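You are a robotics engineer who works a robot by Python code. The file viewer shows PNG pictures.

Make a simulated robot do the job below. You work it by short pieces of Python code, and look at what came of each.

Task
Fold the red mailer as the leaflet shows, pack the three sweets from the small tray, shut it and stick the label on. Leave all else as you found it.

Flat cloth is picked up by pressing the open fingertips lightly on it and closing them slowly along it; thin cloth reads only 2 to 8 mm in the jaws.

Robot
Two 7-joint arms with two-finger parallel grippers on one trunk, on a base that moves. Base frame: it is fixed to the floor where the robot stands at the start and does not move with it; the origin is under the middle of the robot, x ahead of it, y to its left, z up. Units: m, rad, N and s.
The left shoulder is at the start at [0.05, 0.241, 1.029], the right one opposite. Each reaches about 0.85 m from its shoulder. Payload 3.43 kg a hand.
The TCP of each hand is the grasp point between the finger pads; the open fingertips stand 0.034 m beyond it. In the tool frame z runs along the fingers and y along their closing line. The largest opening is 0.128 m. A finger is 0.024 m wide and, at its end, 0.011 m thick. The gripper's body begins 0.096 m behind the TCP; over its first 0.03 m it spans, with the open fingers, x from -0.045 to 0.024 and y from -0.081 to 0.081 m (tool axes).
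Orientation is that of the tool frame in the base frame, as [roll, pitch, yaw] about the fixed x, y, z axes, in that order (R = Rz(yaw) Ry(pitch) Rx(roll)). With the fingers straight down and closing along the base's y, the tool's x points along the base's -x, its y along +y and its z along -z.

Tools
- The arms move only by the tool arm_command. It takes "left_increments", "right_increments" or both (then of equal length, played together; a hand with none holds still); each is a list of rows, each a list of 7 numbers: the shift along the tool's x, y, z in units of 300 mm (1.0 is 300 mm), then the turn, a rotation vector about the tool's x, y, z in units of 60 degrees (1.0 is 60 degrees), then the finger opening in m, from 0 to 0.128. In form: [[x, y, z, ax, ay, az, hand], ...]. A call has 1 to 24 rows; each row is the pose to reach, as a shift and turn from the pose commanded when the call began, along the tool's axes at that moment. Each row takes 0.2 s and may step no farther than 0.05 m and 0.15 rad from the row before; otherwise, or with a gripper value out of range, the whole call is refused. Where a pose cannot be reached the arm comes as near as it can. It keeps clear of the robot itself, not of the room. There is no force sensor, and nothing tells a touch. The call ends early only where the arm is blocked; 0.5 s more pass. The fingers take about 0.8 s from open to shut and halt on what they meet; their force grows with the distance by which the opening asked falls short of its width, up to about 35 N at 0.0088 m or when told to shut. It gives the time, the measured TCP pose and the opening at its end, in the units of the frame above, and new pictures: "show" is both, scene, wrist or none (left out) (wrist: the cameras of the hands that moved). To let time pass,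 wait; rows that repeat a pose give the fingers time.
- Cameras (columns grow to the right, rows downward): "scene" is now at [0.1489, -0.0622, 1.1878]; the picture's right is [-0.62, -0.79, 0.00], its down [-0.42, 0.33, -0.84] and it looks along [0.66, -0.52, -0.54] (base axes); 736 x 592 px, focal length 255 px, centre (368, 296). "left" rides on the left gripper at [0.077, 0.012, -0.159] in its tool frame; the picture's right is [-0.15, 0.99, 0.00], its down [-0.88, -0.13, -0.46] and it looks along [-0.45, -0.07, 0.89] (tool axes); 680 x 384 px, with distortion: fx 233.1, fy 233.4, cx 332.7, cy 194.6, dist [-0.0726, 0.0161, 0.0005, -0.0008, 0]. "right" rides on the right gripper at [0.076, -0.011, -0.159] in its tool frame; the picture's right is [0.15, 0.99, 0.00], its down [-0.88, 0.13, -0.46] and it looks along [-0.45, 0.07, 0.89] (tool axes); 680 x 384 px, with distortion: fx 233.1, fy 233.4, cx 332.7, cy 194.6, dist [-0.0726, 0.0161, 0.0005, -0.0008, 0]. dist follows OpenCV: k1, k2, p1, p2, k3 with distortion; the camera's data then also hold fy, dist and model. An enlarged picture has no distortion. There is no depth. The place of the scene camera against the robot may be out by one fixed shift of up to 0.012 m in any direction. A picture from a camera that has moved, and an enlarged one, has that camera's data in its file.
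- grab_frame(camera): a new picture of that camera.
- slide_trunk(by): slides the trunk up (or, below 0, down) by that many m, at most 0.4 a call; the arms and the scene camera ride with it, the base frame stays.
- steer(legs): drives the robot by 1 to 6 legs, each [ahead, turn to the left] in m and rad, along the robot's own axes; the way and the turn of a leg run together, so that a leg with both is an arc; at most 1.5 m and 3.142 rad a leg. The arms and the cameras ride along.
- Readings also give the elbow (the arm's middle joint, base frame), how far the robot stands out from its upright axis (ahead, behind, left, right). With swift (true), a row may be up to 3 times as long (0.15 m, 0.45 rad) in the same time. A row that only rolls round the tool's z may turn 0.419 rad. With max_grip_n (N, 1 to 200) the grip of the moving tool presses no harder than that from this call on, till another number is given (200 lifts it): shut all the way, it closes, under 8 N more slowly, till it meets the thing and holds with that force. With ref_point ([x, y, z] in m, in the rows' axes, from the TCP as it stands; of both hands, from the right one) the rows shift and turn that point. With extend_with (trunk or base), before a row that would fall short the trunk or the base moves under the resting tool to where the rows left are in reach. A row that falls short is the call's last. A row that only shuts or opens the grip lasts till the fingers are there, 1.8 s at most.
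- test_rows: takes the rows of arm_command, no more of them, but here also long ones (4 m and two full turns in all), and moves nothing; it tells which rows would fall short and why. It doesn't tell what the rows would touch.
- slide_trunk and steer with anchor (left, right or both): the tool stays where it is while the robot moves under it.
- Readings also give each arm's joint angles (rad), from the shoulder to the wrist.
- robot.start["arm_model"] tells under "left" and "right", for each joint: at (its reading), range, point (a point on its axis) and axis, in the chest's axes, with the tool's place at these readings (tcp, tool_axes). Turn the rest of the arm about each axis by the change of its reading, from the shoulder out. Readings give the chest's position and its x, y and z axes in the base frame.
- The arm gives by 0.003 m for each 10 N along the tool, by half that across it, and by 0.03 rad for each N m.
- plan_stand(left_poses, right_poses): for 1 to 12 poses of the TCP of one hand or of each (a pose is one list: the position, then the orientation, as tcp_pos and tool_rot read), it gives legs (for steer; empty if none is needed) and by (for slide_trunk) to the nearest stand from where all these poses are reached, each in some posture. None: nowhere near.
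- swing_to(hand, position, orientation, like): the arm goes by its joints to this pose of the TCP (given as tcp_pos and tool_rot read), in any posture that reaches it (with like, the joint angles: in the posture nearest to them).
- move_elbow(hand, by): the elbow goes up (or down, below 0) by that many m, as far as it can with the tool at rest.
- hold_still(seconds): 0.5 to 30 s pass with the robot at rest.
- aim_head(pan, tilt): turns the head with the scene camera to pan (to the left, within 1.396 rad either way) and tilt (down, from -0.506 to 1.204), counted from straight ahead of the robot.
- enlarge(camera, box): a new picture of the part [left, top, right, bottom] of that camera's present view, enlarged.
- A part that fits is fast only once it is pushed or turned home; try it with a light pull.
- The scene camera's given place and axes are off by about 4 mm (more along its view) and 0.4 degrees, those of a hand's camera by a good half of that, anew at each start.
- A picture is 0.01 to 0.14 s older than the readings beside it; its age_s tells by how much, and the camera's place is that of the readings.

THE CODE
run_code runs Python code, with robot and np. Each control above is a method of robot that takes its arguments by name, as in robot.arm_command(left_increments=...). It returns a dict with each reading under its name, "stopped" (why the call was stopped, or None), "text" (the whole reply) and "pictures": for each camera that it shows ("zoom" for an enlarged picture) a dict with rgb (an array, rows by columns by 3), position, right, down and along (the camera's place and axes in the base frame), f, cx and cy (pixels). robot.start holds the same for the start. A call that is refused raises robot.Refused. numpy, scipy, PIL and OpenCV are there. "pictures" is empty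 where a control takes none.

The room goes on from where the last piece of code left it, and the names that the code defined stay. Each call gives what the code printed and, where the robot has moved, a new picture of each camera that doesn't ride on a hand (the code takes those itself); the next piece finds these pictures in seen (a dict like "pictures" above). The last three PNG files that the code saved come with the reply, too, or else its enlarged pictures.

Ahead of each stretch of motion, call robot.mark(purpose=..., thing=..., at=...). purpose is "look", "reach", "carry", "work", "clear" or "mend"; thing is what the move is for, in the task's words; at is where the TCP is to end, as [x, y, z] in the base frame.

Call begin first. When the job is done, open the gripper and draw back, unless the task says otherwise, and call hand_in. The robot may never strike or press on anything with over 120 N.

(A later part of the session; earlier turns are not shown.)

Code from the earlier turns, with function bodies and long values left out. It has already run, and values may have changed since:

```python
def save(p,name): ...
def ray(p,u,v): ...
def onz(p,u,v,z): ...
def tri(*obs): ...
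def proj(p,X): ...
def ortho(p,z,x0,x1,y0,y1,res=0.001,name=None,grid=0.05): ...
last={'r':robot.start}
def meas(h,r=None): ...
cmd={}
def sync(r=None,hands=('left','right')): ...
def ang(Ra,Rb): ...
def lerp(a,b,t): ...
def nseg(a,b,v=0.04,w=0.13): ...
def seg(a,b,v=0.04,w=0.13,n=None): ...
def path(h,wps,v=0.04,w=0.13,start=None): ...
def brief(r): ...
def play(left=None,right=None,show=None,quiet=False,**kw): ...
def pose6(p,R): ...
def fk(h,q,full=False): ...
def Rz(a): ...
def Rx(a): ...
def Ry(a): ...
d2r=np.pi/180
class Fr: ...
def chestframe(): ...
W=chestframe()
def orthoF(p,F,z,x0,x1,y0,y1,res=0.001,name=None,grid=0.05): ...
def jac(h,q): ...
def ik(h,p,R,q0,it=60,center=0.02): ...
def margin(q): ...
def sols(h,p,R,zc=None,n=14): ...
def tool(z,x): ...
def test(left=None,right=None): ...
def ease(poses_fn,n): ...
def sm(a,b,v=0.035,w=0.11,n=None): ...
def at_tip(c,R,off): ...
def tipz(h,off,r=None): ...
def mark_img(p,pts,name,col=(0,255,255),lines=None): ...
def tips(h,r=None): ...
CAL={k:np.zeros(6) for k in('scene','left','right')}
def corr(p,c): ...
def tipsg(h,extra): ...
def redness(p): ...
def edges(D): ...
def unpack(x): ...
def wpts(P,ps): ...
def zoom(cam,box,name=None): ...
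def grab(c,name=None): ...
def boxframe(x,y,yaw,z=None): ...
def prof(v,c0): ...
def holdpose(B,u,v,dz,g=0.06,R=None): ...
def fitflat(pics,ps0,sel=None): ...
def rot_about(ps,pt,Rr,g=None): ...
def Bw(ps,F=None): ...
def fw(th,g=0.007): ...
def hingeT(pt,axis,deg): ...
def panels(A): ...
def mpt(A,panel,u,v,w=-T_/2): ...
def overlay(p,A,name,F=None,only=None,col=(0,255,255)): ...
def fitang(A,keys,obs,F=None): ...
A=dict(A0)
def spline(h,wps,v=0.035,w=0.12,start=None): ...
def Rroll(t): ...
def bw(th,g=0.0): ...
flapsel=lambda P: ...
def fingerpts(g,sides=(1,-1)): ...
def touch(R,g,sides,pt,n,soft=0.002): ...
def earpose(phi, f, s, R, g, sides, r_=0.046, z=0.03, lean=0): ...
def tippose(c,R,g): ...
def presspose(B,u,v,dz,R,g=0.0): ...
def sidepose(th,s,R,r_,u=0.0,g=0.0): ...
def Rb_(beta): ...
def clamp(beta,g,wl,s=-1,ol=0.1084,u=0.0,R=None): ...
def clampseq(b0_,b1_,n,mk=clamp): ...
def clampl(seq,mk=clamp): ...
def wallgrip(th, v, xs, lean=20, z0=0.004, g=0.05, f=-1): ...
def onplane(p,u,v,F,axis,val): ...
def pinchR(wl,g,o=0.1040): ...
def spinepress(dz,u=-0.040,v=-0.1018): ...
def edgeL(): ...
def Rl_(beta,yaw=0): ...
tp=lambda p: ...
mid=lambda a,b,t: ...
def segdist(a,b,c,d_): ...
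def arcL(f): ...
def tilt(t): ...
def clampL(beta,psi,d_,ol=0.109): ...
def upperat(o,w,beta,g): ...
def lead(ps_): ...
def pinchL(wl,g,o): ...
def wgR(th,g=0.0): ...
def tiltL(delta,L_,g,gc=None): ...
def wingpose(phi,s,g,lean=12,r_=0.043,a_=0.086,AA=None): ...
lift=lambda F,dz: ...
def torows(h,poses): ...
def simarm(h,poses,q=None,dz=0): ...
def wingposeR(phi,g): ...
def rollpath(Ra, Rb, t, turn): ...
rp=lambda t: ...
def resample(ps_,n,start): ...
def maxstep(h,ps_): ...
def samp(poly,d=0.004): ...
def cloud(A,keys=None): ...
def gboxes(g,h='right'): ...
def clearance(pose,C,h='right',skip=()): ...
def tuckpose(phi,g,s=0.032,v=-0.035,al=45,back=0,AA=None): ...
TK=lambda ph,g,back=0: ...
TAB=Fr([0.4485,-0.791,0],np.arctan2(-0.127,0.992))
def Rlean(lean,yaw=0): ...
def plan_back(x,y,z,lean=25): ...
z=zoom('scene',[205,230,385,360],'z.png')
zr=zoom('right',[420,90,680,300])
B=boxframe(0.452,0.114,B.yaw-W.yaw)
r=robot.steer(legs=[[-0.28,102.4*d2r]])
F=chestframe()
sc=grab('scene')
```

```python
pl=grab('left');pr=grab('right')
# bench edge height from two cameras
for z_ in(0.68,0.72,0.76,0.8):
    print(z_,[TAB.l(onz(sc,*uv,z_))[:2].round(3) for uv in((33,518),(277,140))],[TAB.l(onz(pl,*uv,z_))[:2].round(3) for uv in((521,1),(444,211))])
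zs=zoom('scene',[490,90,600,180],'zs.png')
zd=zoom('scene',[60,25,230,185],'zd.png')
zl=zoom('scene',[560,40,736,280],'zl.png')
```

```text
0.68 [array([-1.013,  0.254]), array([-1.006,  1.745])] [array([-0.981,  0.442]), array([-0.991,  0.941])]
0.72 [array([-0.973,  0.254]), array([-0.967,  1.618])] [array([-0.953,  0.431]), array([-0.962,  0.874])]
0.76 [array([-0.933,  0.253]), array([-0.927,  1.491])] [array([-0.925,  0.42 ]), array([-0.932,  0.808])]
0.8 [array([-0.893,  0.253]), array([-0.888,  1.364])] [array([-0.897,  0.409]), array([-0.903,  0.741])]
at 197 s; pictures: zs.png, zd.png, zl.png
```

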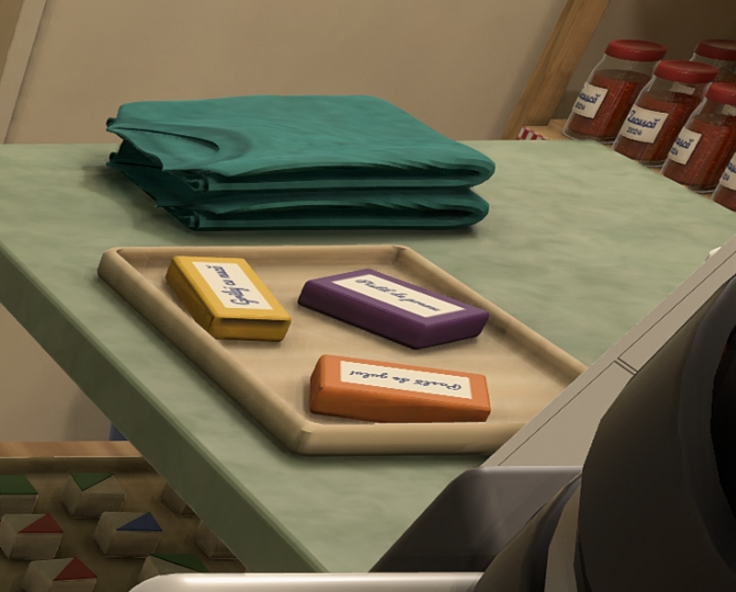

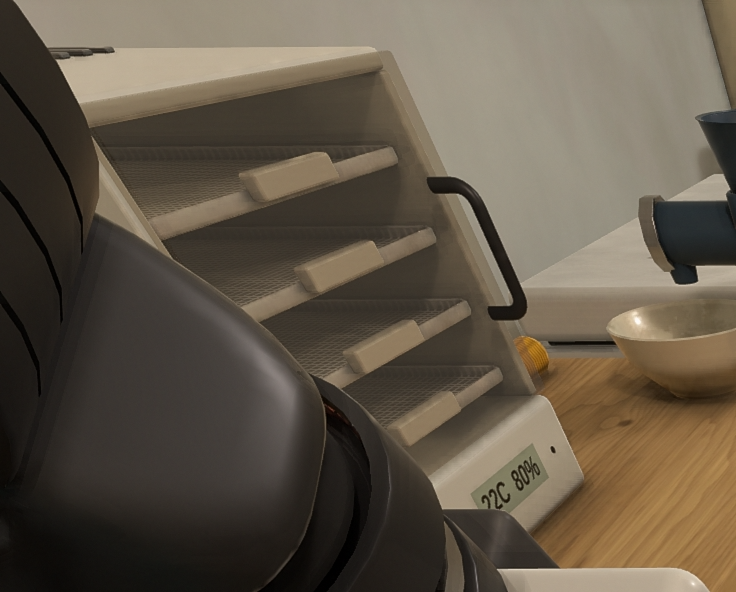

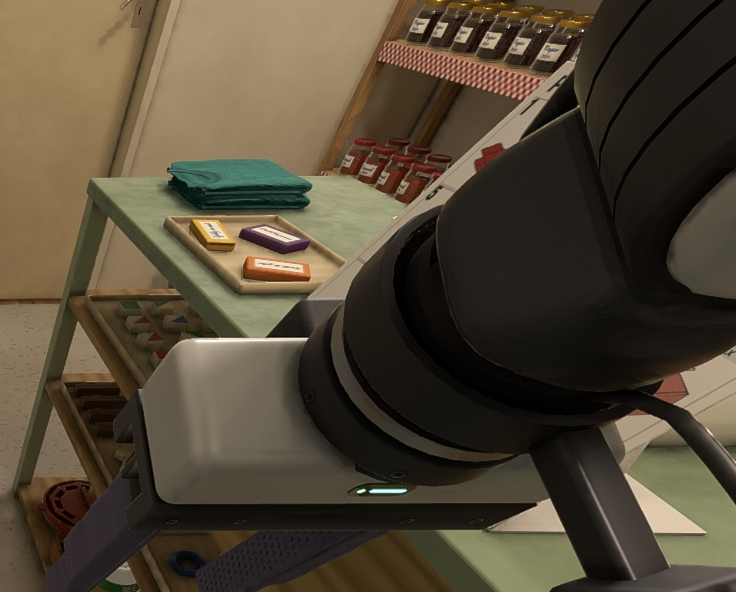

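```python
print('dehydr',TAB.l(onz(zd,582,478,0.77)).round(3))
Pd=onz(zd,582,478,0.77);tt=TAB.l(Pd)[1]
for uv in((385,50),(525,300),(470,185)): print(onplane(zd,*uv,TAB,1,tt).round(3))
SW={'yellow':[(178,256),(250,258),(291,322),(218,320)],'purple':[(305,282),(372,268),(489,313),(425,326)],'orange':[(320,355),(485,375),(490,408),(325,387)]}
for k,v in SW.items():
    P=np.array([TAB.l(onz(zs,*uv,0.80)) for uv in v]);e1=(P[1]-P[0]+P[2]-P[3])/2;e2=(P[3]-P[0]+P[2]-P[1])/2
    print(k,P.mean(0).round(3),np.linalg.norm(e1).round(3),np.degrees(np.arctan2(e1[1],e1[0])).round(0),np.linalg.norm(e2).round(3),np.degrees(np.arctan2(e2[1],e2[0])).round(0))
for uv in((105,250),(405,246),(300,428)): print('tray',TAB.l(onz(zs,*uv,0.795)).round(3))
for uv in((305,298),(572,62)): print('leaflet',onplane(zl,*uv,TAB,1,1.08).round(3))
```

```text
dehydr [-1.169  1.311  0.77 ]
[-1.17   1.311  1.084]
[-1.147  1.311  0.922]
[-1.15   1.311  1.002]
yellow [0.099 1.414 0.8  ] 0.043 -6.0 0.118 -101.0
purple [0.191 1.396 0.8  ] 0.056 24.0 0.087 -67.0
orange [0.131 1.261 0.8  ] 0.083 -23.0 0.052 -113.0
tray [0.055 1.505 0.795]
tray [0.253 1.508 0.795]
tray [0.053 1.209 0.795]
leaflet [0.064 1.08  0.826]
leaflet [0.204 1.08  1.047]
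at 197 s; pictures: none, as the robot has not moved
```

```python
def simlegs(legs):
    F=chestframe();p=TAB.l(F.o)[:2].copy();h=F.yaw-TAB.yaw;out=[]
    for a,t in legs:
        for i in range(40):
            h+=t/80;p=p+a/40*np.array([np.cos(h),np.sin(h)]);h+=t/80;out.append((p[0],p[1],h))
    return np.array(out)
legs=[[1.08,float(-4.4*d2r)],[0.26,float(-84.8*d2r)]]
S=simlegs(legs);print(S[39].round(3),S[-1].round(3))
r=robot.steer(legs=legs);last['r']=r;sync(r,('left','right'))
print(r['text'])
F=chestframe();print(TAB.l(F.o),(F.yaw-TAB.yaw)/d2r)
```

```text
[-0.493  1.169  1.48 ] [-0.318  1.329  0.   ]
t: 206.4
left_tcp_pos: [0.7242, 0.6588, 0.9258]
left_tool_rot: [-3.137, 0.438, 2.998]
left_gripper_width: 0.0752
left_joint angles: [2.108, 0.874, -1.655, 2.353, -1.529, 1.517, -1.667]
left_elbow: [0.62, 0.9711, 1.1339]
right_tcp_pos: [0.6779, 0.3216, 0.9251]
right_tool_rot: [3.139, 0.437, 2.992]
right_gripper_width: 0.0752
right_joint angles: [1.717, 0.846, -1.248, 2.342, 1.506, -1.777, 1.461]
right_elbow: [0.5189, 0.0507, 1.0622]
trunk travel left (down, up): [-0.195, 0.206]
robot x, y, heading: [0.3189, 0.552, -0.145]
stands out: [0.413, 0.28, 0.527, 0.527]
chest position: [0.3181, 0.5474, 1.0242]
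chest axes: [[0.9894, -0.1455, 0.0002], [0.1455, 0.9894, 0.0], [-0.0002, 0.0001, 1.0]]
head pan, tilt: [0.0, 0.85]
cut short: leg 2
[-0.2993  1.311   0.    ] -1.0703259766372621
at 206 s; pictures: scene
```

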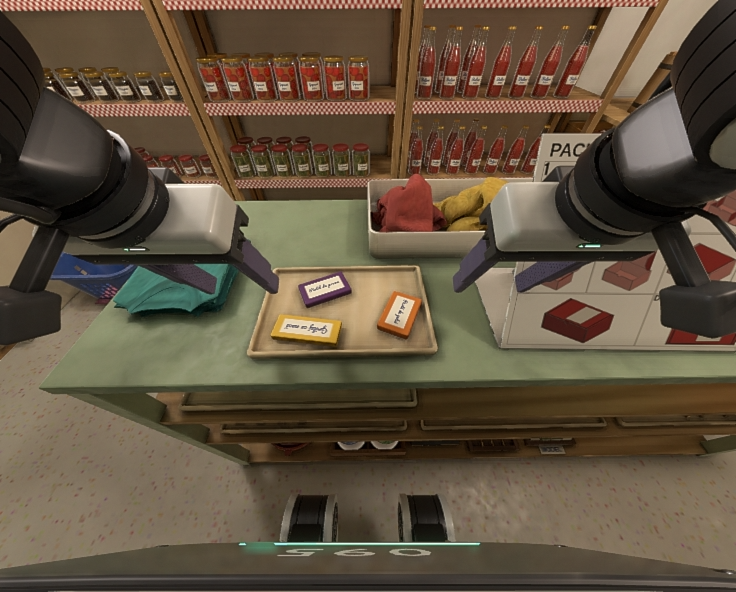

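```python
zs2=zoom('scene',[255,245,435,365],'zs.png')
grab('left','l.png');grab('right','r.png')
```

```text
at 206 s; pictures: zs.png, l.png, r.png
```

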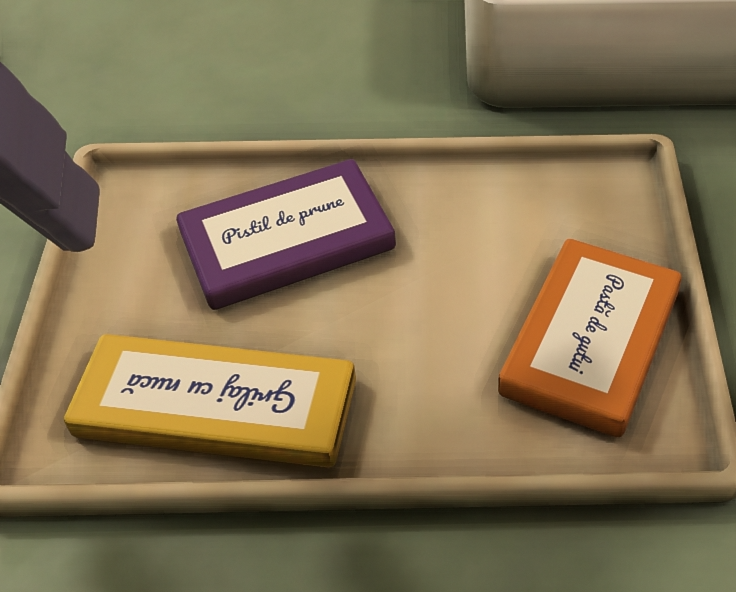

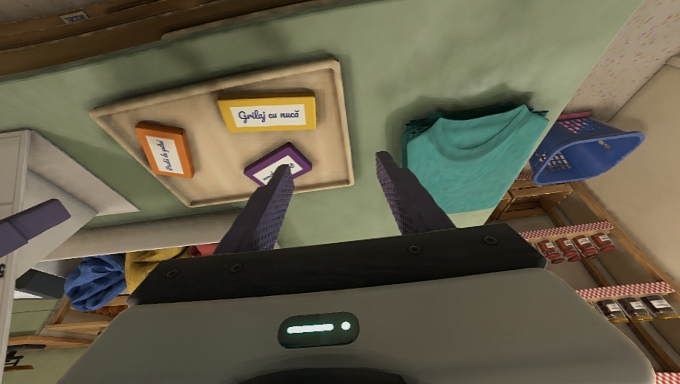

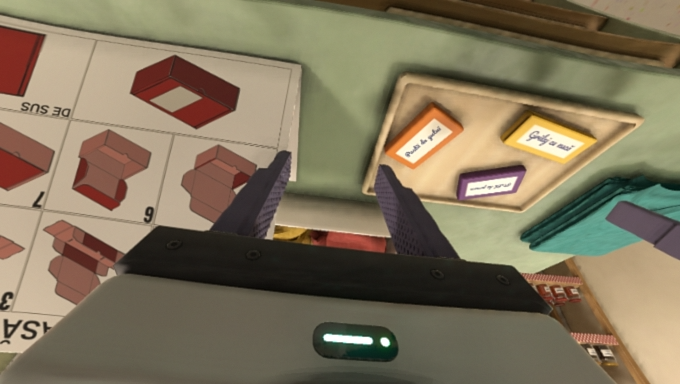

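```python
zl2=zoom('left',[120,70,340,215],'zl.png')
zr2=zoom('right',[370,85,610,215],'zr.png')
print(CAL)
```

```text
{'scene': array([ 0.0052,  0.0029,  0.005 , -0.0054, -0.0052, -0.0005]), 'left': array([-0.0001,  0.0025, -0.002 ,  0.0018, -0.0009, -0.012 ]), 'right': array([0., 0., 0., 0., 0., 0.])}
at 206 s; pictures: zl.png, zr.png
```

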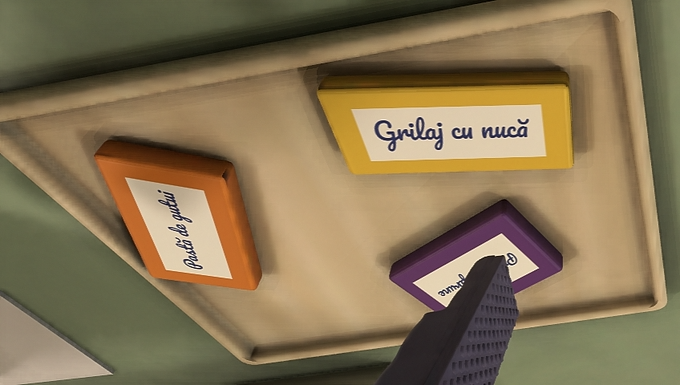

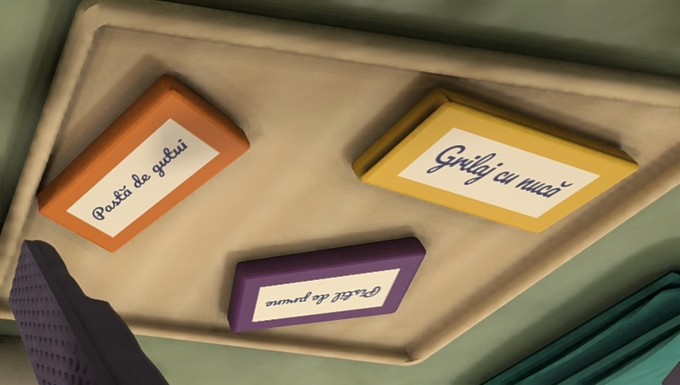

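```python
W2=chestframe()
O={'yellow':dict(s=[(121,351),(319,372),(304,429),(100,404)],l=[(546,156),(371,161),(351,109),(541,104)],r=[(533,218),(398,176),(455,127),(600,175)]),
'purple':dict(s=[(202,220),(342,176),(366,221),(221,269)],l=[(540,268),None,(412,283),(502,233)],r=[(381,307),(252,322),(260,288),(400,268)]),
'orange':dict(s=[(583,257),(654,279),(608,393),(530,368)],l=[(232,279),(166,270),(124,178),(204,189)],r=[(111,237),(67,210),(171,118),(219,153)])}
PC={'s':zs2,'l':zl2,'r':zr2}
for k,o in O.items():
    for cams in('sl','sr','lr','slr'):
        X=[tri(*[(PC[c],*o[c][i]) for c in cams if o[c][i]]) for i in range(4) if sum(o[c][i] is not None for c in cams)>1]
        print(k,cams,np.array([W2.l(x[0]) for x in X]).mean(0).round(4),[round(x[0][2],4) for x in X],max(max(x[1]) for x in X))
```

```text
yellow sl [0.3927 0.0985 0.801 ] [np.float64(0.802), np.float64(0.8011), np.float64(0.8008), np.float64(0.8003)] 0.0004
yellow sr [0.3922 0.0986 0.8003] [np.float64(0.7979), np.float64(0.8011), np.float64(0.8014), np.float64(0.8006)] 0.0013
yellow lr [0.3921 0.0984 0.8001] [np.float64(0.7992), np.float64(0.8007), np.float64(0.8007), np.float64(0.7999)] 0.0011
yellow slr [0.3924 0.0985 0.8004] [np.float64(0.7995), np.float64(0.8009), np.float64(0.8009), np.float64(0.8002)] 0.0015
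purple sl [0.475  0.0877 0.8012] [np.float64(0.8001), np.float64(0.8021), np.float64(0.8013)] 0.0002
purple sr [0.4849 0.0798 0.7998] [np.float64(0.7998), np.float64(0.8001), np.float64(0.7999), np.float64(0.7994)] 0.0012
purple lr [0.4747 0.0875 0.8001] [np.float64(0.7998), np.float64(0.8006), np.float64(0.7998)] 0.001
purple slr [0.4847 0.0796 0.8003] [np.float64(0.7999), np.float64(0.8001), np.float64(0.8009), np.float64(0.8002)] 0.0015
orange sl [ 0.426  -0.0581  0.8021] [np.float64(0.802), np.float64(0.8023), np.float64(0.8027), np.float64(0.8014)] 0.0001
orange sr [ 0.4251 -0.0581  0.8013] [np.float64(0.8), np.float64(0.8015), np.float64(0.8027), np.float64(0.8008)] 0.0016
orange lr [ 0.4251 -0.0582  0.8013] [np.float64(0.8007), np.float64(0.8014), np.float64(0.8022), np.float64(0.8008)] 0.0016
orange slr [ 0.4254 -0.0581  0.8015] [np.float64(0.801), np.float64(0.8018), np.float64(0.8025), np.float64(0.801)] 0.0021
at 206 s; pictures: none, as the robot has not moved
```

```python
OUT={'yellow':([(102,334),(355,361),(333,457),(64,421)],0.8005),'purple':([(176,215),(355,158),(396,232),(208,296)],0.8005),'orange':([(568,238),(682,272),(625,421),(498,376)],0.8018)}
SWT={}
for k,(uvs,z_) in OUT.items():
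    P=np.array([W2.l(onz(zs2,*uv,z_-0.001)) for uv in uvs]);L=np.array([W2.l(onz(zs2,*uv,z_)) for uv in O[k]['s']])
    f=lambda P:((P[1]-P[0]+P[2]-P[3])/2,(P[3]-P[0]+P[2]-P[1])/2)
    e1,e2=f(P);l1,l2=f(L)
    if np.linalg.norm(e2)>np.linalg.norm(e1): e1,e2,l1=-e2,e1,-l2
    yaw=np.degrees(np.arctan2(l1[1],l1[0]))
    SWT[k]=dict(c=L.mean(0),yaw=yaw,L=np.linalg.norm(e1),Wd=np.linalg.norm(e2),top=z_)
    print(k,P.mean(0).round(4),L.mean(0).round(4),round(yaw,1),np.linalg.norm(e1).round(4),np.linalg.norm(e2).round(4))
def barlines(F,s,h=0.017):
    R=Rz(s['yaw']*d2r);c=np.array([s['c'][0],s['c'][1],s['top']]);q=np.array([[1,1,0],[1,-1,0],[-1,-1,0],[-1,1,0],[1,1,0]])*[s['L']/2,s['Wd']/2,0]
    T=c+q@R.T;return [F.w(T),F.w(T-[0,0,h])]+[F.w(np.array([t,t-[0,0,h]])) for t in T[:4]]
Ls=sum([barlines(W2,s) for s in SWT.values()],[])
mark_img(zs2,None,'zs.png',(0,255,255),Ls);mark_img(zl2,None,'zl.png',(0,255,255),Ls);mark_img(zr2,None,'zr.png',(0,255,255),Ls)
# tray corners (rim top)
for a,b,c in(((85,149),(660,303),(415,360)),((660,139),(250,360),None),((735,484),None,(95,8))):
    obs=[(PC[k],*uv) for k,uv in zip('slr',(a,b,c)) if uv];X,e=tri(*obs);print(W2.l(X).round(3),e)
for uv in((100,490),(400,483),(700,477)): print(W2.l(onz(zs2,*uv,0.795)).round(3))
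```

```text
yellow [0.3924 0.0978 0.7995] [0.3933 0.0986 0.8005] -97.5 0.1084 0.0441
purple [0.4848 0.0791 0.7995] [0.4856 0.0797 0.8005] -65.0 0.0886 0.0535
orange [ 0.4266 -0.0581  0.8008] [ 0.4262 -0.0581  0.8018] -23.2 0.0827 0.0532
[0.537 0.185 0.795] [0.002, 0.0001, 0.0019]
[ 0.545 -0.101  0.796] [0.0007, 0.0007]
[ 0.353 -0.107  0.793] [0.0015, 0.0015]
[0.351 0.135 0.795]
[0.354 0.021 0.795]
[ 0.357 -0.094  0.795]
at 206 s; pictures: zs.png, zl.png, zr.png
```

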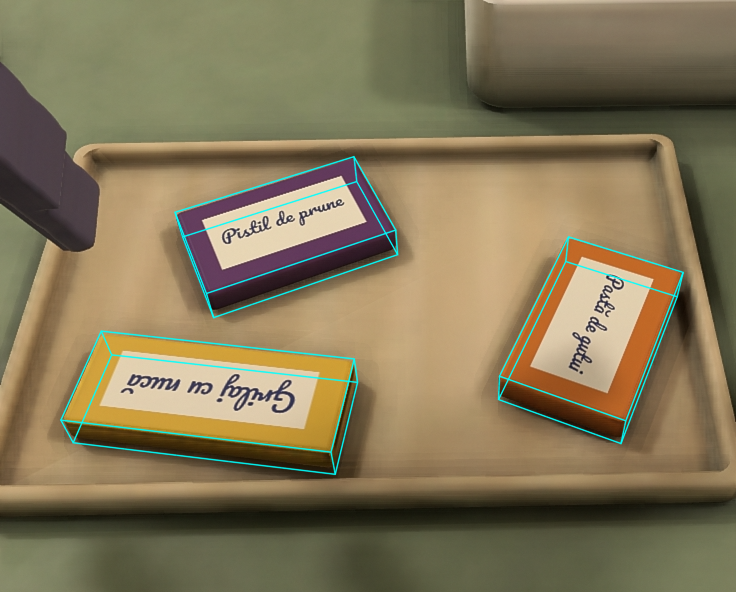

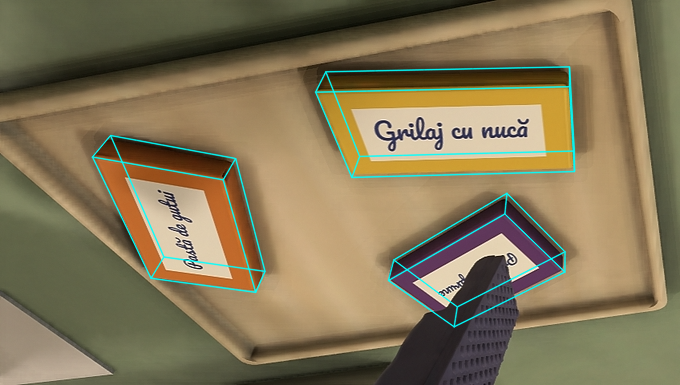

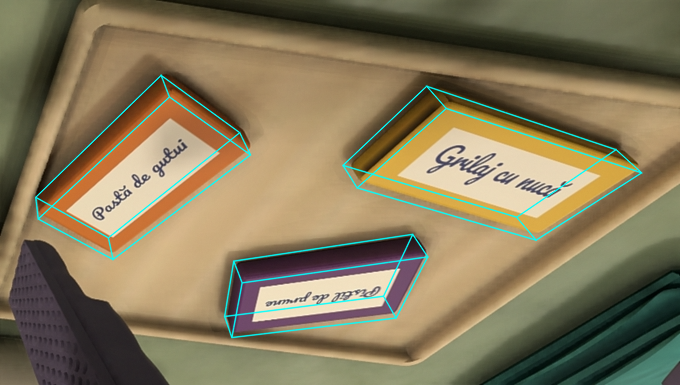

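```python
for uv,z_ in(((200,482),0.795),((200,492),0.795),((698,330),0.795),((690,330),0.794),((712,400),0.795),((703,400),0.794),((300,142),0.795),((300,158),0.787)):
    print(uv,W2.l(onz(zs2,*uv,z_)).round(4))
ZT=0.7855
def barpose(c,yaw,zlow,g,da=0,dy=0,lean=20):
    R=Rlean(lean,yaw);p=np.array([c[0],c[1],0.])+Rz(yaw*d2r)@[da,dy,0]-R@[0.002,0,0.029]
    p[2]=zlow-(R@[0.012,0,0.034])[2];return (p,R,g)
Y,Pu,Og=SWT['yellow'],SWT['purple'],SWT['orange']
gY=barpose(Y['c']-[0.0005,0.0005,0],Y['yaw'],ZT+0.003,0.055,da=-0.004,dy=0.0025)
gO=barpose(Og['c'],Og['yaw'],ZT+0.003,0.064,da=-0.004,dy=0.002)
gP=barpose(Pu['c']-[0.0005,0.0005,0],Pu['yaw'],ZT+0.002,0.066)
for n,g_ in(('Y',gY),('O',gO),('P',gP)):
    p,R,g=g_;print(n,p.round(4));print(np.array([p+R@[sx*0.012,sy*(g/2+t),z] for sy in(-1,1) for sx in(1,-1) for t,z in((0.011,0.027),)]).round(4))
def upz(ps,d,g=None): return (ps[0]+[0,0,d],ps[1],ps[2] if g is None else g)
Ll=spline('left',[W2.pose(*upz(gY,0.07)),W2.pose(*upz(gY,0.022))],v=0.035,w=0.135)
Rr=spline('right',[W2.pose(*upz(gO,0.06)),W2.pose(*upz(gO,0.022))],v=0.02,w=0.07)
print(len(Ll),len(Rr));test(Ll,Rr)
for h,rows,g_ in(('left',Ll,gY),('right',Rr,gO)):
    o=simarm(h,rows+[W2.pose(*g_)]);q,e,el,wr=o[-1]
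    print(' ',h,np.round(q,2),round(max(k[1] for k in o),4),'elbow',W2.l(el).round(2),'wrist',W2.l(wr).round(2),TAB.l(el).round(2))
```

```text
(200, 482) [0.3543 0.0972 0.795 ]
(200, 492) [0.35   0.0965 0.795 ]
(698, 330) [ 0.427  -0.1029  0.795 ]
(690, 330) [ 0.4278 -0.0997  0.794 ]
(712, 400) [ 0.3917 -0.1034  0.795 ]
(703, 400) [ 0.3923 -0.1001  0.794 ]
(300, 142) [0.5446 0.0793 0.795 ]
(300, 158) [0.5414 0.0799 0.787 ]
Y [0.3968 0.1097 0.8246]
[[0.3589 0.1168 0.7951]
 [0.356  0.0944 0.8033]
 [0.4353 0.1067 0.7951]
 [0.4323 0.0844 0.8033]]
O [ 0.4159 -0.0515  0.8246]
[[ 0.3971 -0.0903  0.7951]
 [ 0.4179 -0.0992  0.8033]
 [ 0.431  -0.0112  0.7951]
 [ 0.4517 -0.0201  0.8033]]
P [0.4817 0.0865 0.8236]
[[0.4409 0.0698 0.7941]
 [0.4504 0.0494 0.8023]
 [0.5207 0.107  0.7941]
 [0.5302 0.0865 0.8023]]
15 10
left left hand would fall short: row 10, 11, 12, 13, 14, 15 (row 10: joint 7 at its end (1 is at the shoulder); short by 0.005 m and 0.122 rad; another posture of the arm reaches the last pose; with extend_with the robot looks for a place from which the rows are in reach)
right every row is in reach
  left [ 1.13  0.72 -0.97  2.01 -1.57  1.67 -3.  ] 0.1947 elbow [0.28 0.43 0.93] wrist [0.41 0.19 1.05] [-0.02  1.74  0.93]
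  right [ 1.8   0.31 -1.72  1.99  1.43 -1.58  2.07] 0.0 elbow [ 0.34 -0.32  1.09] wrist [ 0.34 -0.02  1.05] [0.04 0.99 1.09]
at 206 s; pictures: scene
```

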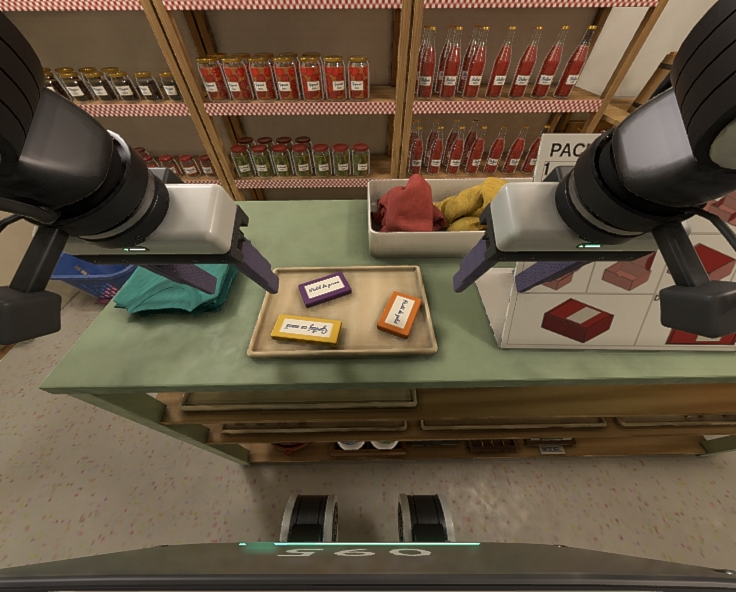

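```python
print([j['range'] for j in robot.start['arm_model']['left']['joints']] if 'joints' in robot.start['arm_model']['left'] else robot.start['arm_model']['left'].keys())
def tryseq(h,poses):
    rows=spline(h,[W2.pose(*p) for p in poses],v=0.035,w=0.135);o=simarm(h,rows);Q=np.array([k[0] for k in o])
    print(h,len(rows),'err',round(max(k[1] for k in o),4),'q',Q[-1].round(2),'min',Q.min(0).round(2),'max',Q.max(0).round(2),'el',W2.l(o[-1][2]).round(2),'wr',W2.l(o[-1][3]).round(2))
    test(**{h:rows})
for lY,lP in((0,15),(0,20),(10,20)):
    a=barpose(Y['c'],Y['yaw']+180,ZT+0.003,0.055,lean=lY);b=barpose(Pu['c'],Pu['yaw']+180,ZT+0.002,0.066,lean=lP)
    tryseq('left',[upz(a,0.05),a,upz(a,0.03),upz(b,0.03),b])
for lY,lP in((0,20),(30,20)):
    a=barpose(Y['c'],Y['yaw'],ZT+0.003,0.055,lean=lY);b=barpose(Pu['c'],Pu['yaw'],ZT+0.002,0.066,lean=lP)
    tryseq('left',[upz(a,0.05),a])
tryseq('left',[upz(b,0.05),b])
```

```text
dict_keys(['at', 'range', 'point', 'axis', 'slides', 'tcp', 'tool_axes'])
left 20 err 0.0 q [ 1.86  0.14 -1.93  1.27 -1.22  1.62 -0.09] min [ 1.86  0.14 -1.93  1.26 -1.52  1.4  -1.58] max [ 2.1   0.84 -1.66  2.33 -1.2   1.66 -0.09] el [0.35 0.26 1.11] wr [0.51 0.02 1.05]
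left every row is in reach
left 20 err 0.0 q [ 1.91  0.03 -2.06  1.16 -1.11  1.64 -0.15] min [ 1.9   0.03 -2.06  1.16 -1.52  1.4  -1.58] max [ 2.1   0.84 -1.66  2.33 -1.09  1.68 -0.15] el [0.35 0.23 1.12] wr [ 0.52 -0.    1.05]
left every row is in reach
left 20 err 0.0 q [ 1.91  0.02 -2.07  1.16 -1.1   1.64 -0.15] min [ 1.91  0.02 -2.07  1.16 -1.53  1.52 -1.57] max [ 2.11  0.84 -1.67  2.34 -1.09  1.67 -0.15] el [0.35 0.23 1.12] wr [ 0.52 -0.    1.05]
left every row is in reach
left 16 err 0.1306 q [ 1.53  0.55 -1.41  1.96 -1.55  1.71 -3.  ] min [ 1.53  0.52 -1.65  1.93 -1.55  1.45 -3.  ] max [ 2.1   0.88 -1.25  2.34 -1.4   1.86 -1.75] el [0.32 0.39 1.02] wr [0.39 0.1  1.06]
left left hand would fall short: row 12, 13, 14, 15, 16 (row 12: joint 7 at its end (1 is at the shoulder); short by 0.009 m and 0.175 rad; another posture of the arm reaches the last pose; with extend_with the robot looks for a place from which the rows are in reach)
left 15 err 0.2266 q [ 0.89  0.72 -0.7   2.01 -1.57  1.68 -3.  ] min [ 0.89  0.64 -1.65  2.   -1.57  1.2  -3.  ] max [ 2.09  1.07 -0.59  2.37 -1.41  1.82 -1.75] el [0.25 0.44 0.88] wr [0.41 0.23 1.03]
left left hand would fall short: row 9, 10, 11, 12, 13, 14, 15 (row 9: joint 7 at its end (1 is at the shoulder); short by 0.003 m and 0.052 rad; another posture of the arm reaches the last pose; with extend_with the robot looks for a place from which the rows are in reach)
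left 11 err 0.0434 q [ 1.52  0.68 -1.44  1.82 -1.58  1.33 -3.  ] min [ 1.52  0.67 -1.66  1.8  -1.58  1.27 -3.  ] max [ 2.08  0.88 -1.37  2.33 -1.47  1.48 -1.76] el [0.3  0.42 1.01] wr [0.45 0.16 1.05]
left left hand would fall short: row 9, 10, 11 (row 9: joint 7 at its end (1 is at the shoulder); short by 0.01 m and 0.087 rad; another posture of the arm reaches the last pose; with extend_with the robot looks for a place from which the rows are in reach)
at 206 s; pictures: scene
```

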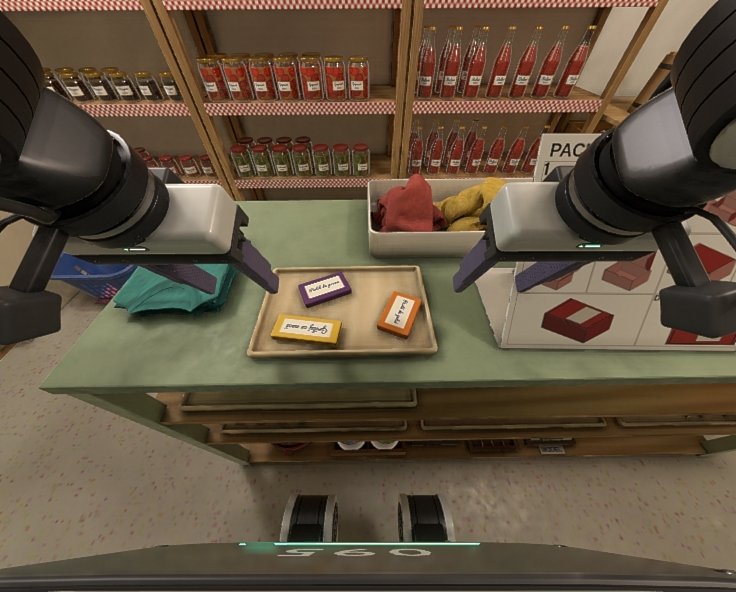

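```python
LEAN=19
gO=barpose(Og['c'],Og['yaw'],ZT+0.003,0.063,da=-0.004,dy=0.002,lean=LEAN)
Rr=spline('right',[W2.pose(*upz(gO,0.065)),W2.pose(*upz(gO,0.022))],v=0.028,w=0.1)
print(len(Rr),maxstep('right',Rr))
o=simarm('right',Rr+[W2.pose(*gO)])
print([TAB.l(k[2]).round(2) for k in o[::3]])
robot.mark(purpose='reach',thing='orange sweet',at=W2.w(gO[0]).tolist())
r=play(right=Rr)
def fingerlines(F,ps):
    p,R,g=ps;L=[]
    for sy in(1,-1):
        q=np.array([[0.012,sy*g/2,0.034],[-0.012,sy*g/2,0.034],[-0.012,sy*(g/2+0.011),0.028],[0.012,sy*(g/2+0.011),0.028],[0.012,sy*g/2,0.034]]);L.append(F.w(p+q@R.T))
    return L
I0=Fr([0,0,0],0)
pm,Rm=meas('right',r)
Ls=barlines(W2,Og,0.015)+fingerlines(I0,(pm,Rm,r['right_gripper_width']))
z=zoom('right',[230,70,470,230]);mark_img(z,None,'zr.png',(0,255,255),Ls)
z=zoom('left',[90,80,250,200]);mark_img(z,None,'zl.png',(0,255,255),Ls)
```

```text
7 (np.float64(0.02750064291076126), 0.08967207017421958)
[array([-0.04,  0.86,  1.09]), array([0.02, 0.95, 1.12]), array([0.04, 0.98, 1.1 ])]
t=208.8 stopped=None
 left p=[0.7244 0.6587 0.9255] err=[ 0.0002 -0.0001 -0.0003] aerr=0.000 g=0.0752 q=[2.107, 0.874, -1.656, 2.353, -1.532, 1.515, -1.665]
 right p=[0.7206 0.4375 0.844 ] err=[-0.0019  0.0019 -0.0026] aerr=0.003 g=0.0635 q=[1.74, 0.323, -1.595, 1.969, 1.438, -1.688, 2.032]
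at 209 s; pictures: scene, zr.png, zl.png
```

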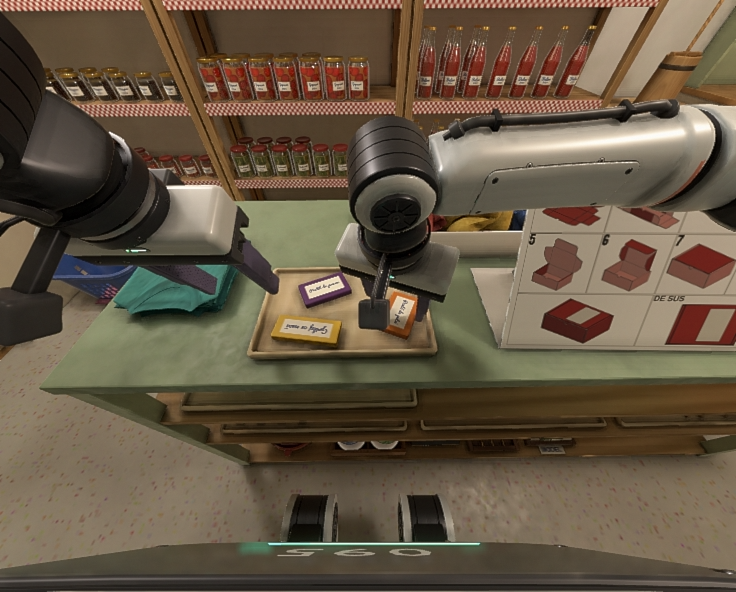

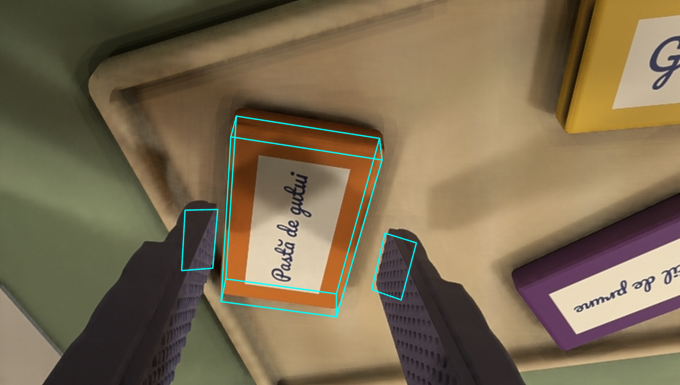

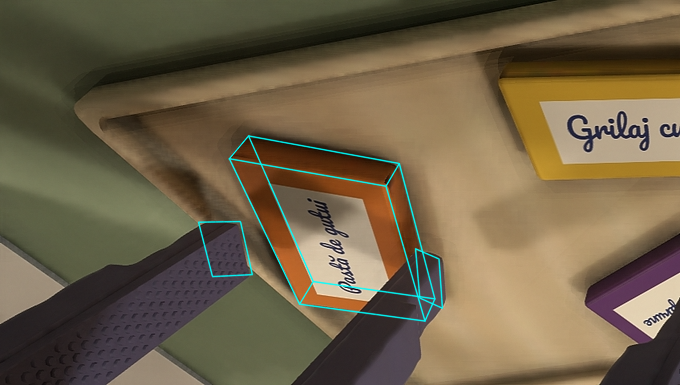

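```python
g1=barpose(Og['c'],Og['yaw'],ZT+0.0038,0.063,da=-0.003,dy=0.001,lean=LEAN)
rows=sm(cmd['right'],W2.pose(*g1),n=3)+[W2.pose(g1[0],g1[1],0.0)]
r=play(right=rows,max_grip_n=12)
pm,Rm=meas('right',r)
Ls=barlines(W2,Og,0.015)+fingerlines(I0,(pm,Rm,r['right_gripper_width']))
z=zoom('left',[90,80,250,200]);mark_img(z,None,'zl.png',(0,255,255),Ls)
print((pm+Rm@[0.012,0,0.034]).round(4))
```

```text
t=210.9 stopped=None
 left p=[0.7244 0.6587 0.9256] err=[ 0.0002 -0.0001 -0.0002] aerr=0.000 g=0.0752 q=[2.107, 0.874, -1.658, 2.354, -1.534, 1.515, -1.663]
 right p=[0.7224 0.4355 0.8235] err=[-0.0005  0.0012 -0.0019] aerr=0.004 g=0.0548 q=[1.716, 0.328, -1.639, 1.977, 1.396, -1.651, 2.044]
[0.7221 0.4356 0.7874]
at 211 s; pictures: scene, zl.png
```

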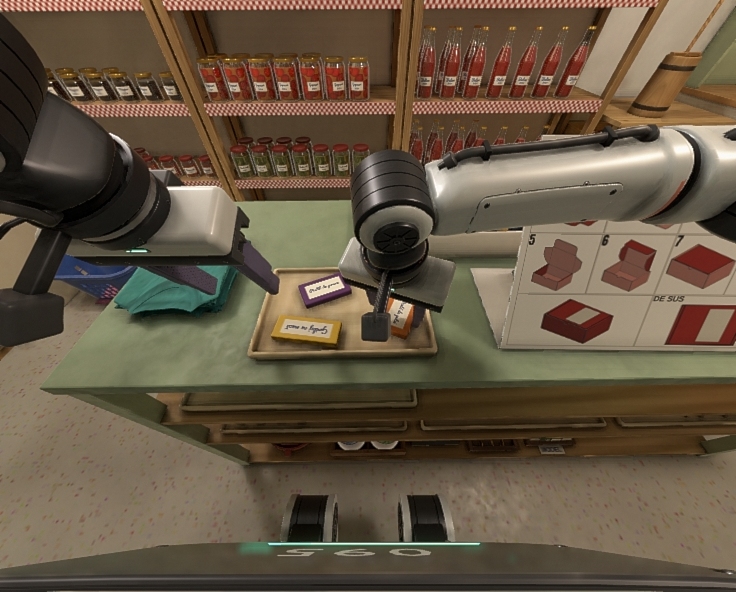

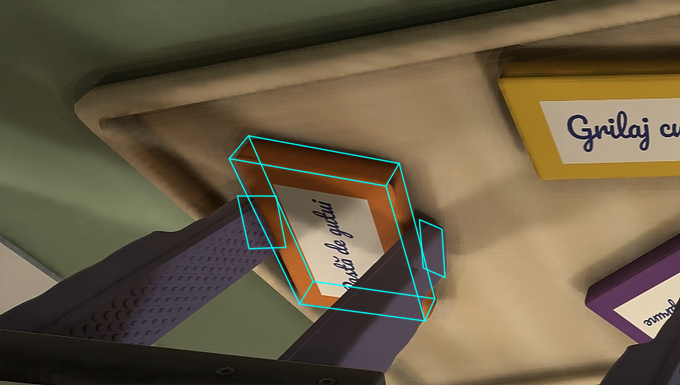

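```python
cO=W2.w([Og['c'][0],Og['c'][1],ZT]);HELD={'right':Rm.T@(cO-pm)};print(HELD)
sc=grab('scene');print('leaflet corner',onz(sc,503,349,0.7815).round(3),W2.l(onz(sc,503,349,0.7815)).round(3))
def boxpts(ps,h):
    p,R,g=ps;out=[]
    for n,c,e in gboxes(g,h):
        k=np.mgrid[-1:1:5j,-1:1:5j,-1:1:3j].reshape(3,-1).T;out.append(p+(c+k*e)@R.T)
    return np.vstack(out)
def handgap(a,b): return clearance(b,{'L':boxpts(a,'left')},'right')[0]
gY=barpose(Y['c']-[0.0005,0.0005,0],Y['yaw']+180,ZT+0.0038,0.056,da=0.005,dy=-0.002,lean=LEAN)
cR=W2.pose(np.array([0.355,-0.18,0.945]),Rlean(LEAN),0.0)
Rr=spline('right',[upz(cmd['right'],0.05),cR],v=0.03,w=0.08)
l1=W2.pose(*upz(gY,0.07));l2=W2.pose(*upz(gY,0.022))
Ll=spline('left',[l1,l2],v=0.03,w=0.135)
n=max(len(Ll),len(Rr));print(len(Ll),len(Rr))
for i in range(n):
    a=Ll[min(i,len(Ll)-1)];b=Rr[min(i,len(Rr)-1)];print(i,handgap(a,(b[0],b[1],0.055)))
print(handgap(W2.pose(*gY),(cR[0],cR[1],0.055)))
test(Ll,Rr)
p,R,g=gY;print(np.array([p+R@[sx*0.012,sy*(g/2+t),z] for sy in(-1,1) for sx in(1,-1) for t,z in((0.011,0.027),)]).round(4))
```

```text
{'right': array([ 0.0013, -0.0017,  0.0397])}
leaflet corner [0.648 0.274 0.782] [ 0.366 -0.222  0.781]
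14 8
0 (np.float64(32.3), 'L', 'wrist')
1 (np.float64(17.1), 'L', 'body2')
2 (np.float64(25.4), 'L', 'body2')
3 (np.float64(29.7), 'L', 'body2')
4 (np.float64(50.2), 'L', 'body2')
5 (np.float64(68.7), 'L', 'body2')
6 (np.float64(72.6), 'L', 'body2')
7 (np.float64(70.9), 'L', 'body')
8 (np.float64(55.1), 'L', 'body')
9 (np.float64(42.0), 'L', 'body')
10 (np.float64(31.6), 'L', 'body')
11 (np.float64(27.2), 'L', 'body')
12 (np.float64(35.9), 'L', 'body')
13 (np.float64(45.7), 'L', 'body')
(np.float64(58.7), 'L', 'f+1')
left left hand would fall short: row 9, 10, 11, 12, 13, 14 (row 9: the arm would meet the other arm; short by 0.004 m and 0.07 rad; the last pose is in reach with the trunk moved by -0.15 m; with extend_with the robot looks for a place from which the rows are in reach)
right every row is in reach
[[0.4328 0.0877 0.7959]
 [0.4357 0.1102 0.8037]
 [0.3554 0.0979 0.7959]
 [0.3584 0.1204 0.8037]]
at 211 s; pictures: scene
```

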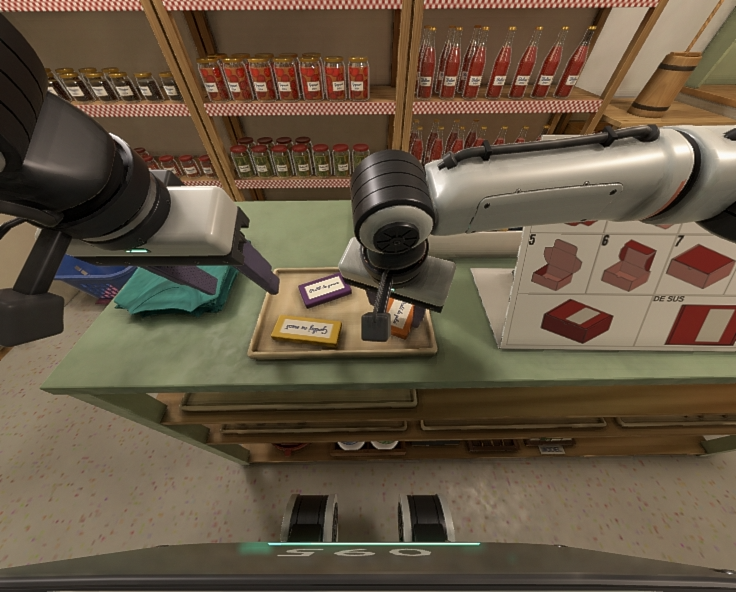

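```python
cR=W2.pose(np.array([0.345,-0.19,0.95]),Rlean(LEAN),0.0)
Rr=spline('right',[upz(cmd['right'],0.05),cR],v=0.03,w=0.08)
gY=barpose(Y['c']-[0.0005,0.0005,0],Y['yaw']+180,ZT+0.0038,0.055,da=0.005,dy=-0.0022,lean=LEAN)
l1=W2.pose(*upz(gY,0.07));l2=W2.pose(*upz(gY,0.022))
Ll=[cmd['left']]*2+spline('left',[l1,l2],v=0.03,w=0.135)
Rr2=Rr+[Rr[-1]]*(len(Ll)-len(Rr))
t_=robot.test_rows(left_increments=torows('left',Ll),right_increments=torows('right',Rr2))['text'];print(t_)
print(min(handgap(a,(b[0],b[1],0.055))[0] for a,b in zip(Ll,Rr2)))
if 'short' not in t_:
    robot.mark(purpose='reach',thing='yellow sweet (the orange one is lifted meanwhile)',at=W2.w(gY[0]).tolist())
    r=play(left=Ll,right=Rr,max_grip_n=12)
    pm,Rm=meas('left',r)
    Ls=barlines(W2,Y,0.015)+fingerlines(I0,(pm,Rm,r['left_gripper_width']))
    z=zoom('left',[210,70,450,230]);mark_img(z,None,'zl.png',(0,255,255),Ls)
    z=zoom('scene',[255,265,435,385]);mark_img(z,None,'zs.png',(0,255,255),Ls)
    grab('right','r.png')
```

```text
every row is in reach
32.0
t=214.9 stopped=None
 left p=[0.722  0.5863 0.846 ] err=[-0.0004  0.002  -0.0014] aerr=0.001 g=0.0574 q=[1.981, 0.276, -1.862, 1.831, -1.302, 1.635, -0.241]
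 right p=[0.6313 0.3093 0.9497] err=[-0.0005  0.0001 -0.0003] aerr=0.005 g=0.0548 q=[1.908, 0.934, -1.285, 2.365, 1.785, -1.772, 1.457]
at 215 s; pictures: scene, zl.png, zs.png, r.png
```

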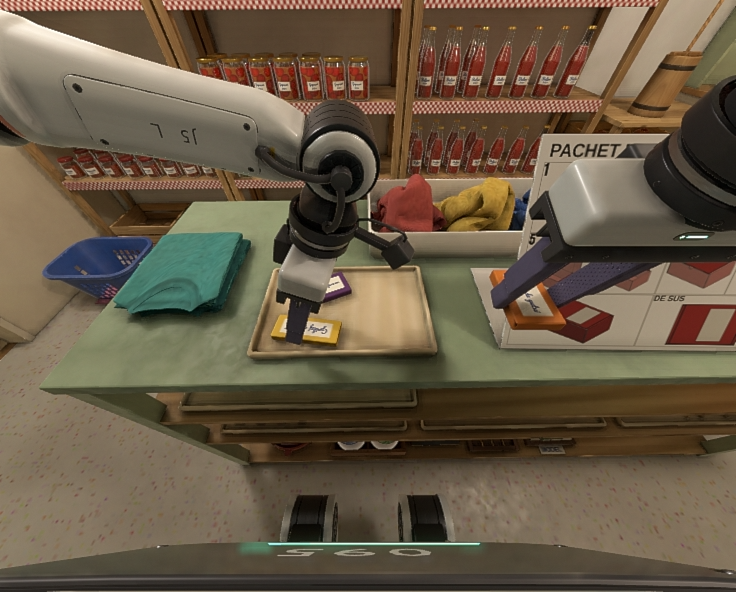

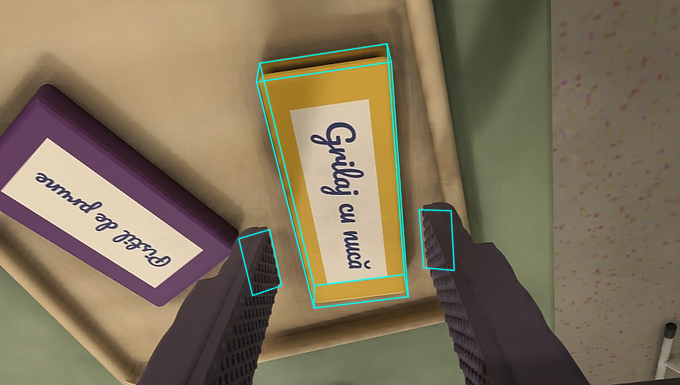

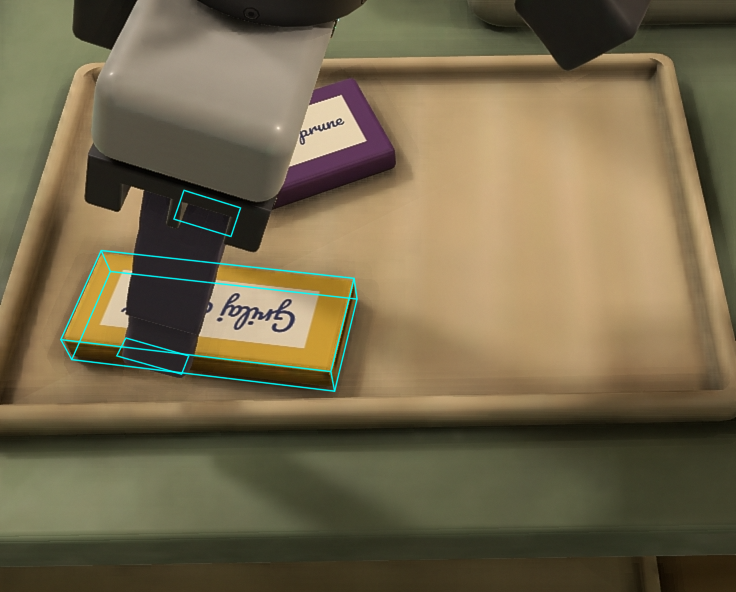

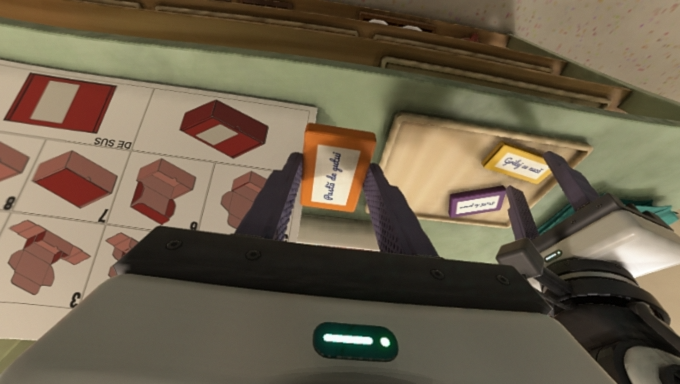

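```python
g1=barpose(Y['c']-[0.0003,0.0015,0],Y['yaw']+180,ZT+0.004,0.055,da=0.005,dy=-0.0022,lean=LEAN)
rows=sm(cmd['left'],W2.pose(*g1),n=3)+[W2.pose(g1[0],g1[1],0.0)]
r=play(left=rows,max_grip_n=12)
pm,Rm=meas('left',r)
Ls=barlines(W2,Y,0.015)+barlines(W2,Pu,0.015)+fingerlines(I0,(pm,Rm,r['left_gripper_width']))
z=zoom('left',[170,70,450,230]);mark_img(z,None,'zl.png',(0,255,255),Ls)
print((pm+Rm@[0.012,0,0.034]).round(4))
```

```text
t=217.4 stopped=None
 left p=[0.7204 0.5833 0.8315] err=[-0.002   0.      0.0059] aerr=0.015 g=0.0448 q=[1.946, 0.258, -1.88, 1.822, -1.323, 1.621, -0.237]
 right p=[0.6293 0.3096 0.9492] err=[-0.0025  0.0004 -0.0008] aerr=0.005 g=0.0548 q=[1.908, 0.934, -1.285, 2.365, 1.784, -1.772, 1.457]
[0.7199 0.5833 0.7954]
at 217 s; pictures: scene, zl.png
```

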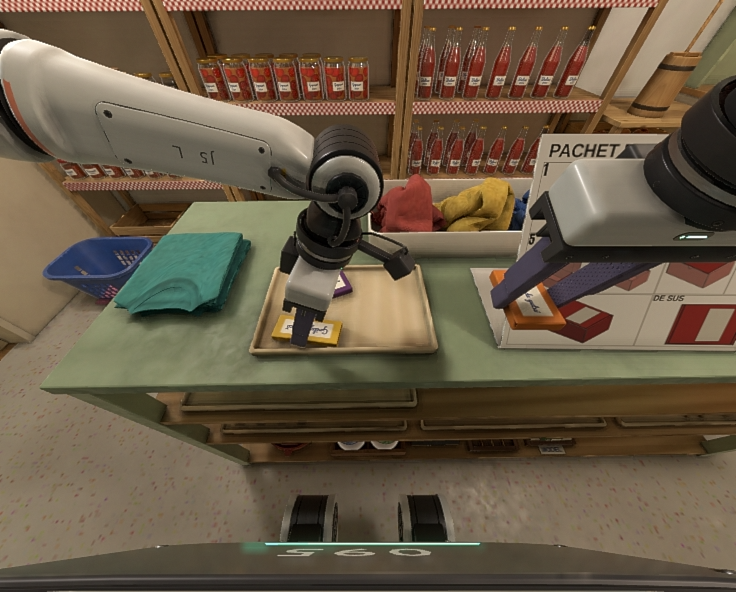

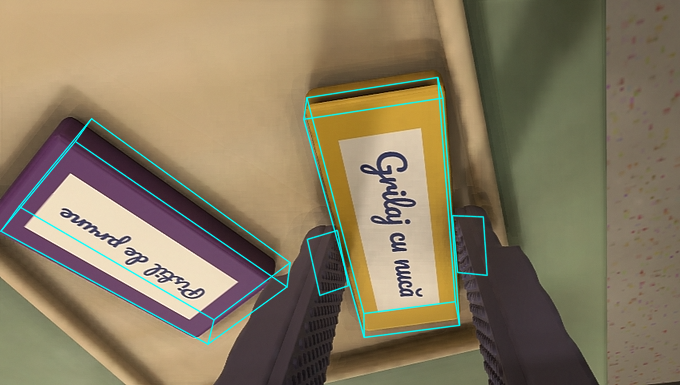

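```python
zs3=zoom('scene',[235,245,455,375],'zs.png')
pm,Rm=meas('left',r)
cY=W2.w([Y['c'][0],Y['c'][1],ZT]);HELD['left']=Rm.T@(cY-pm);print(HELD)
tgt=(pm+W2.R@[0.004,0,0.024],cmd['left'][1],0.0)
robot.mark(purpose='carry',thing='yellow sweet',at=W2.w([Pu['c'][0],Pu['c'][1],0.846]).tolist())
r=play(left=sm(cmd['left'],tgt,n=3),max_grip_n=12)
zl3=zoom('left',[170,70,450,230],'zl.png')
zr3=zoom('right',[420,110,600,240],'zr.png')
```

```text
{'right': array([ 0.0013, -0.0017,  0.0397]), 'left': array([ 0.0108, -0.0005,  0.045 ])}
t=218.6 stopped=None
 left p=[0.7228 0.5834 0.8553] err=[-0.0016  0.0007 -0.0002] aerr=0.007 g=0.0445 q=[1.986, 0.272, -1.847, 1.813, -1.293, 1.658, -0.255]
 right p=[0.6304 0.3093 0.9491] err=[-0.0014  0.0001 -0.0009] aerr=0.005 g=0.0548 q=[1.908, 0.932, -1.285, 2.365, 1.785, -1.772, 1.457]
at 219 s; pictures: scene, zs.png, zl.png, zr.png
```

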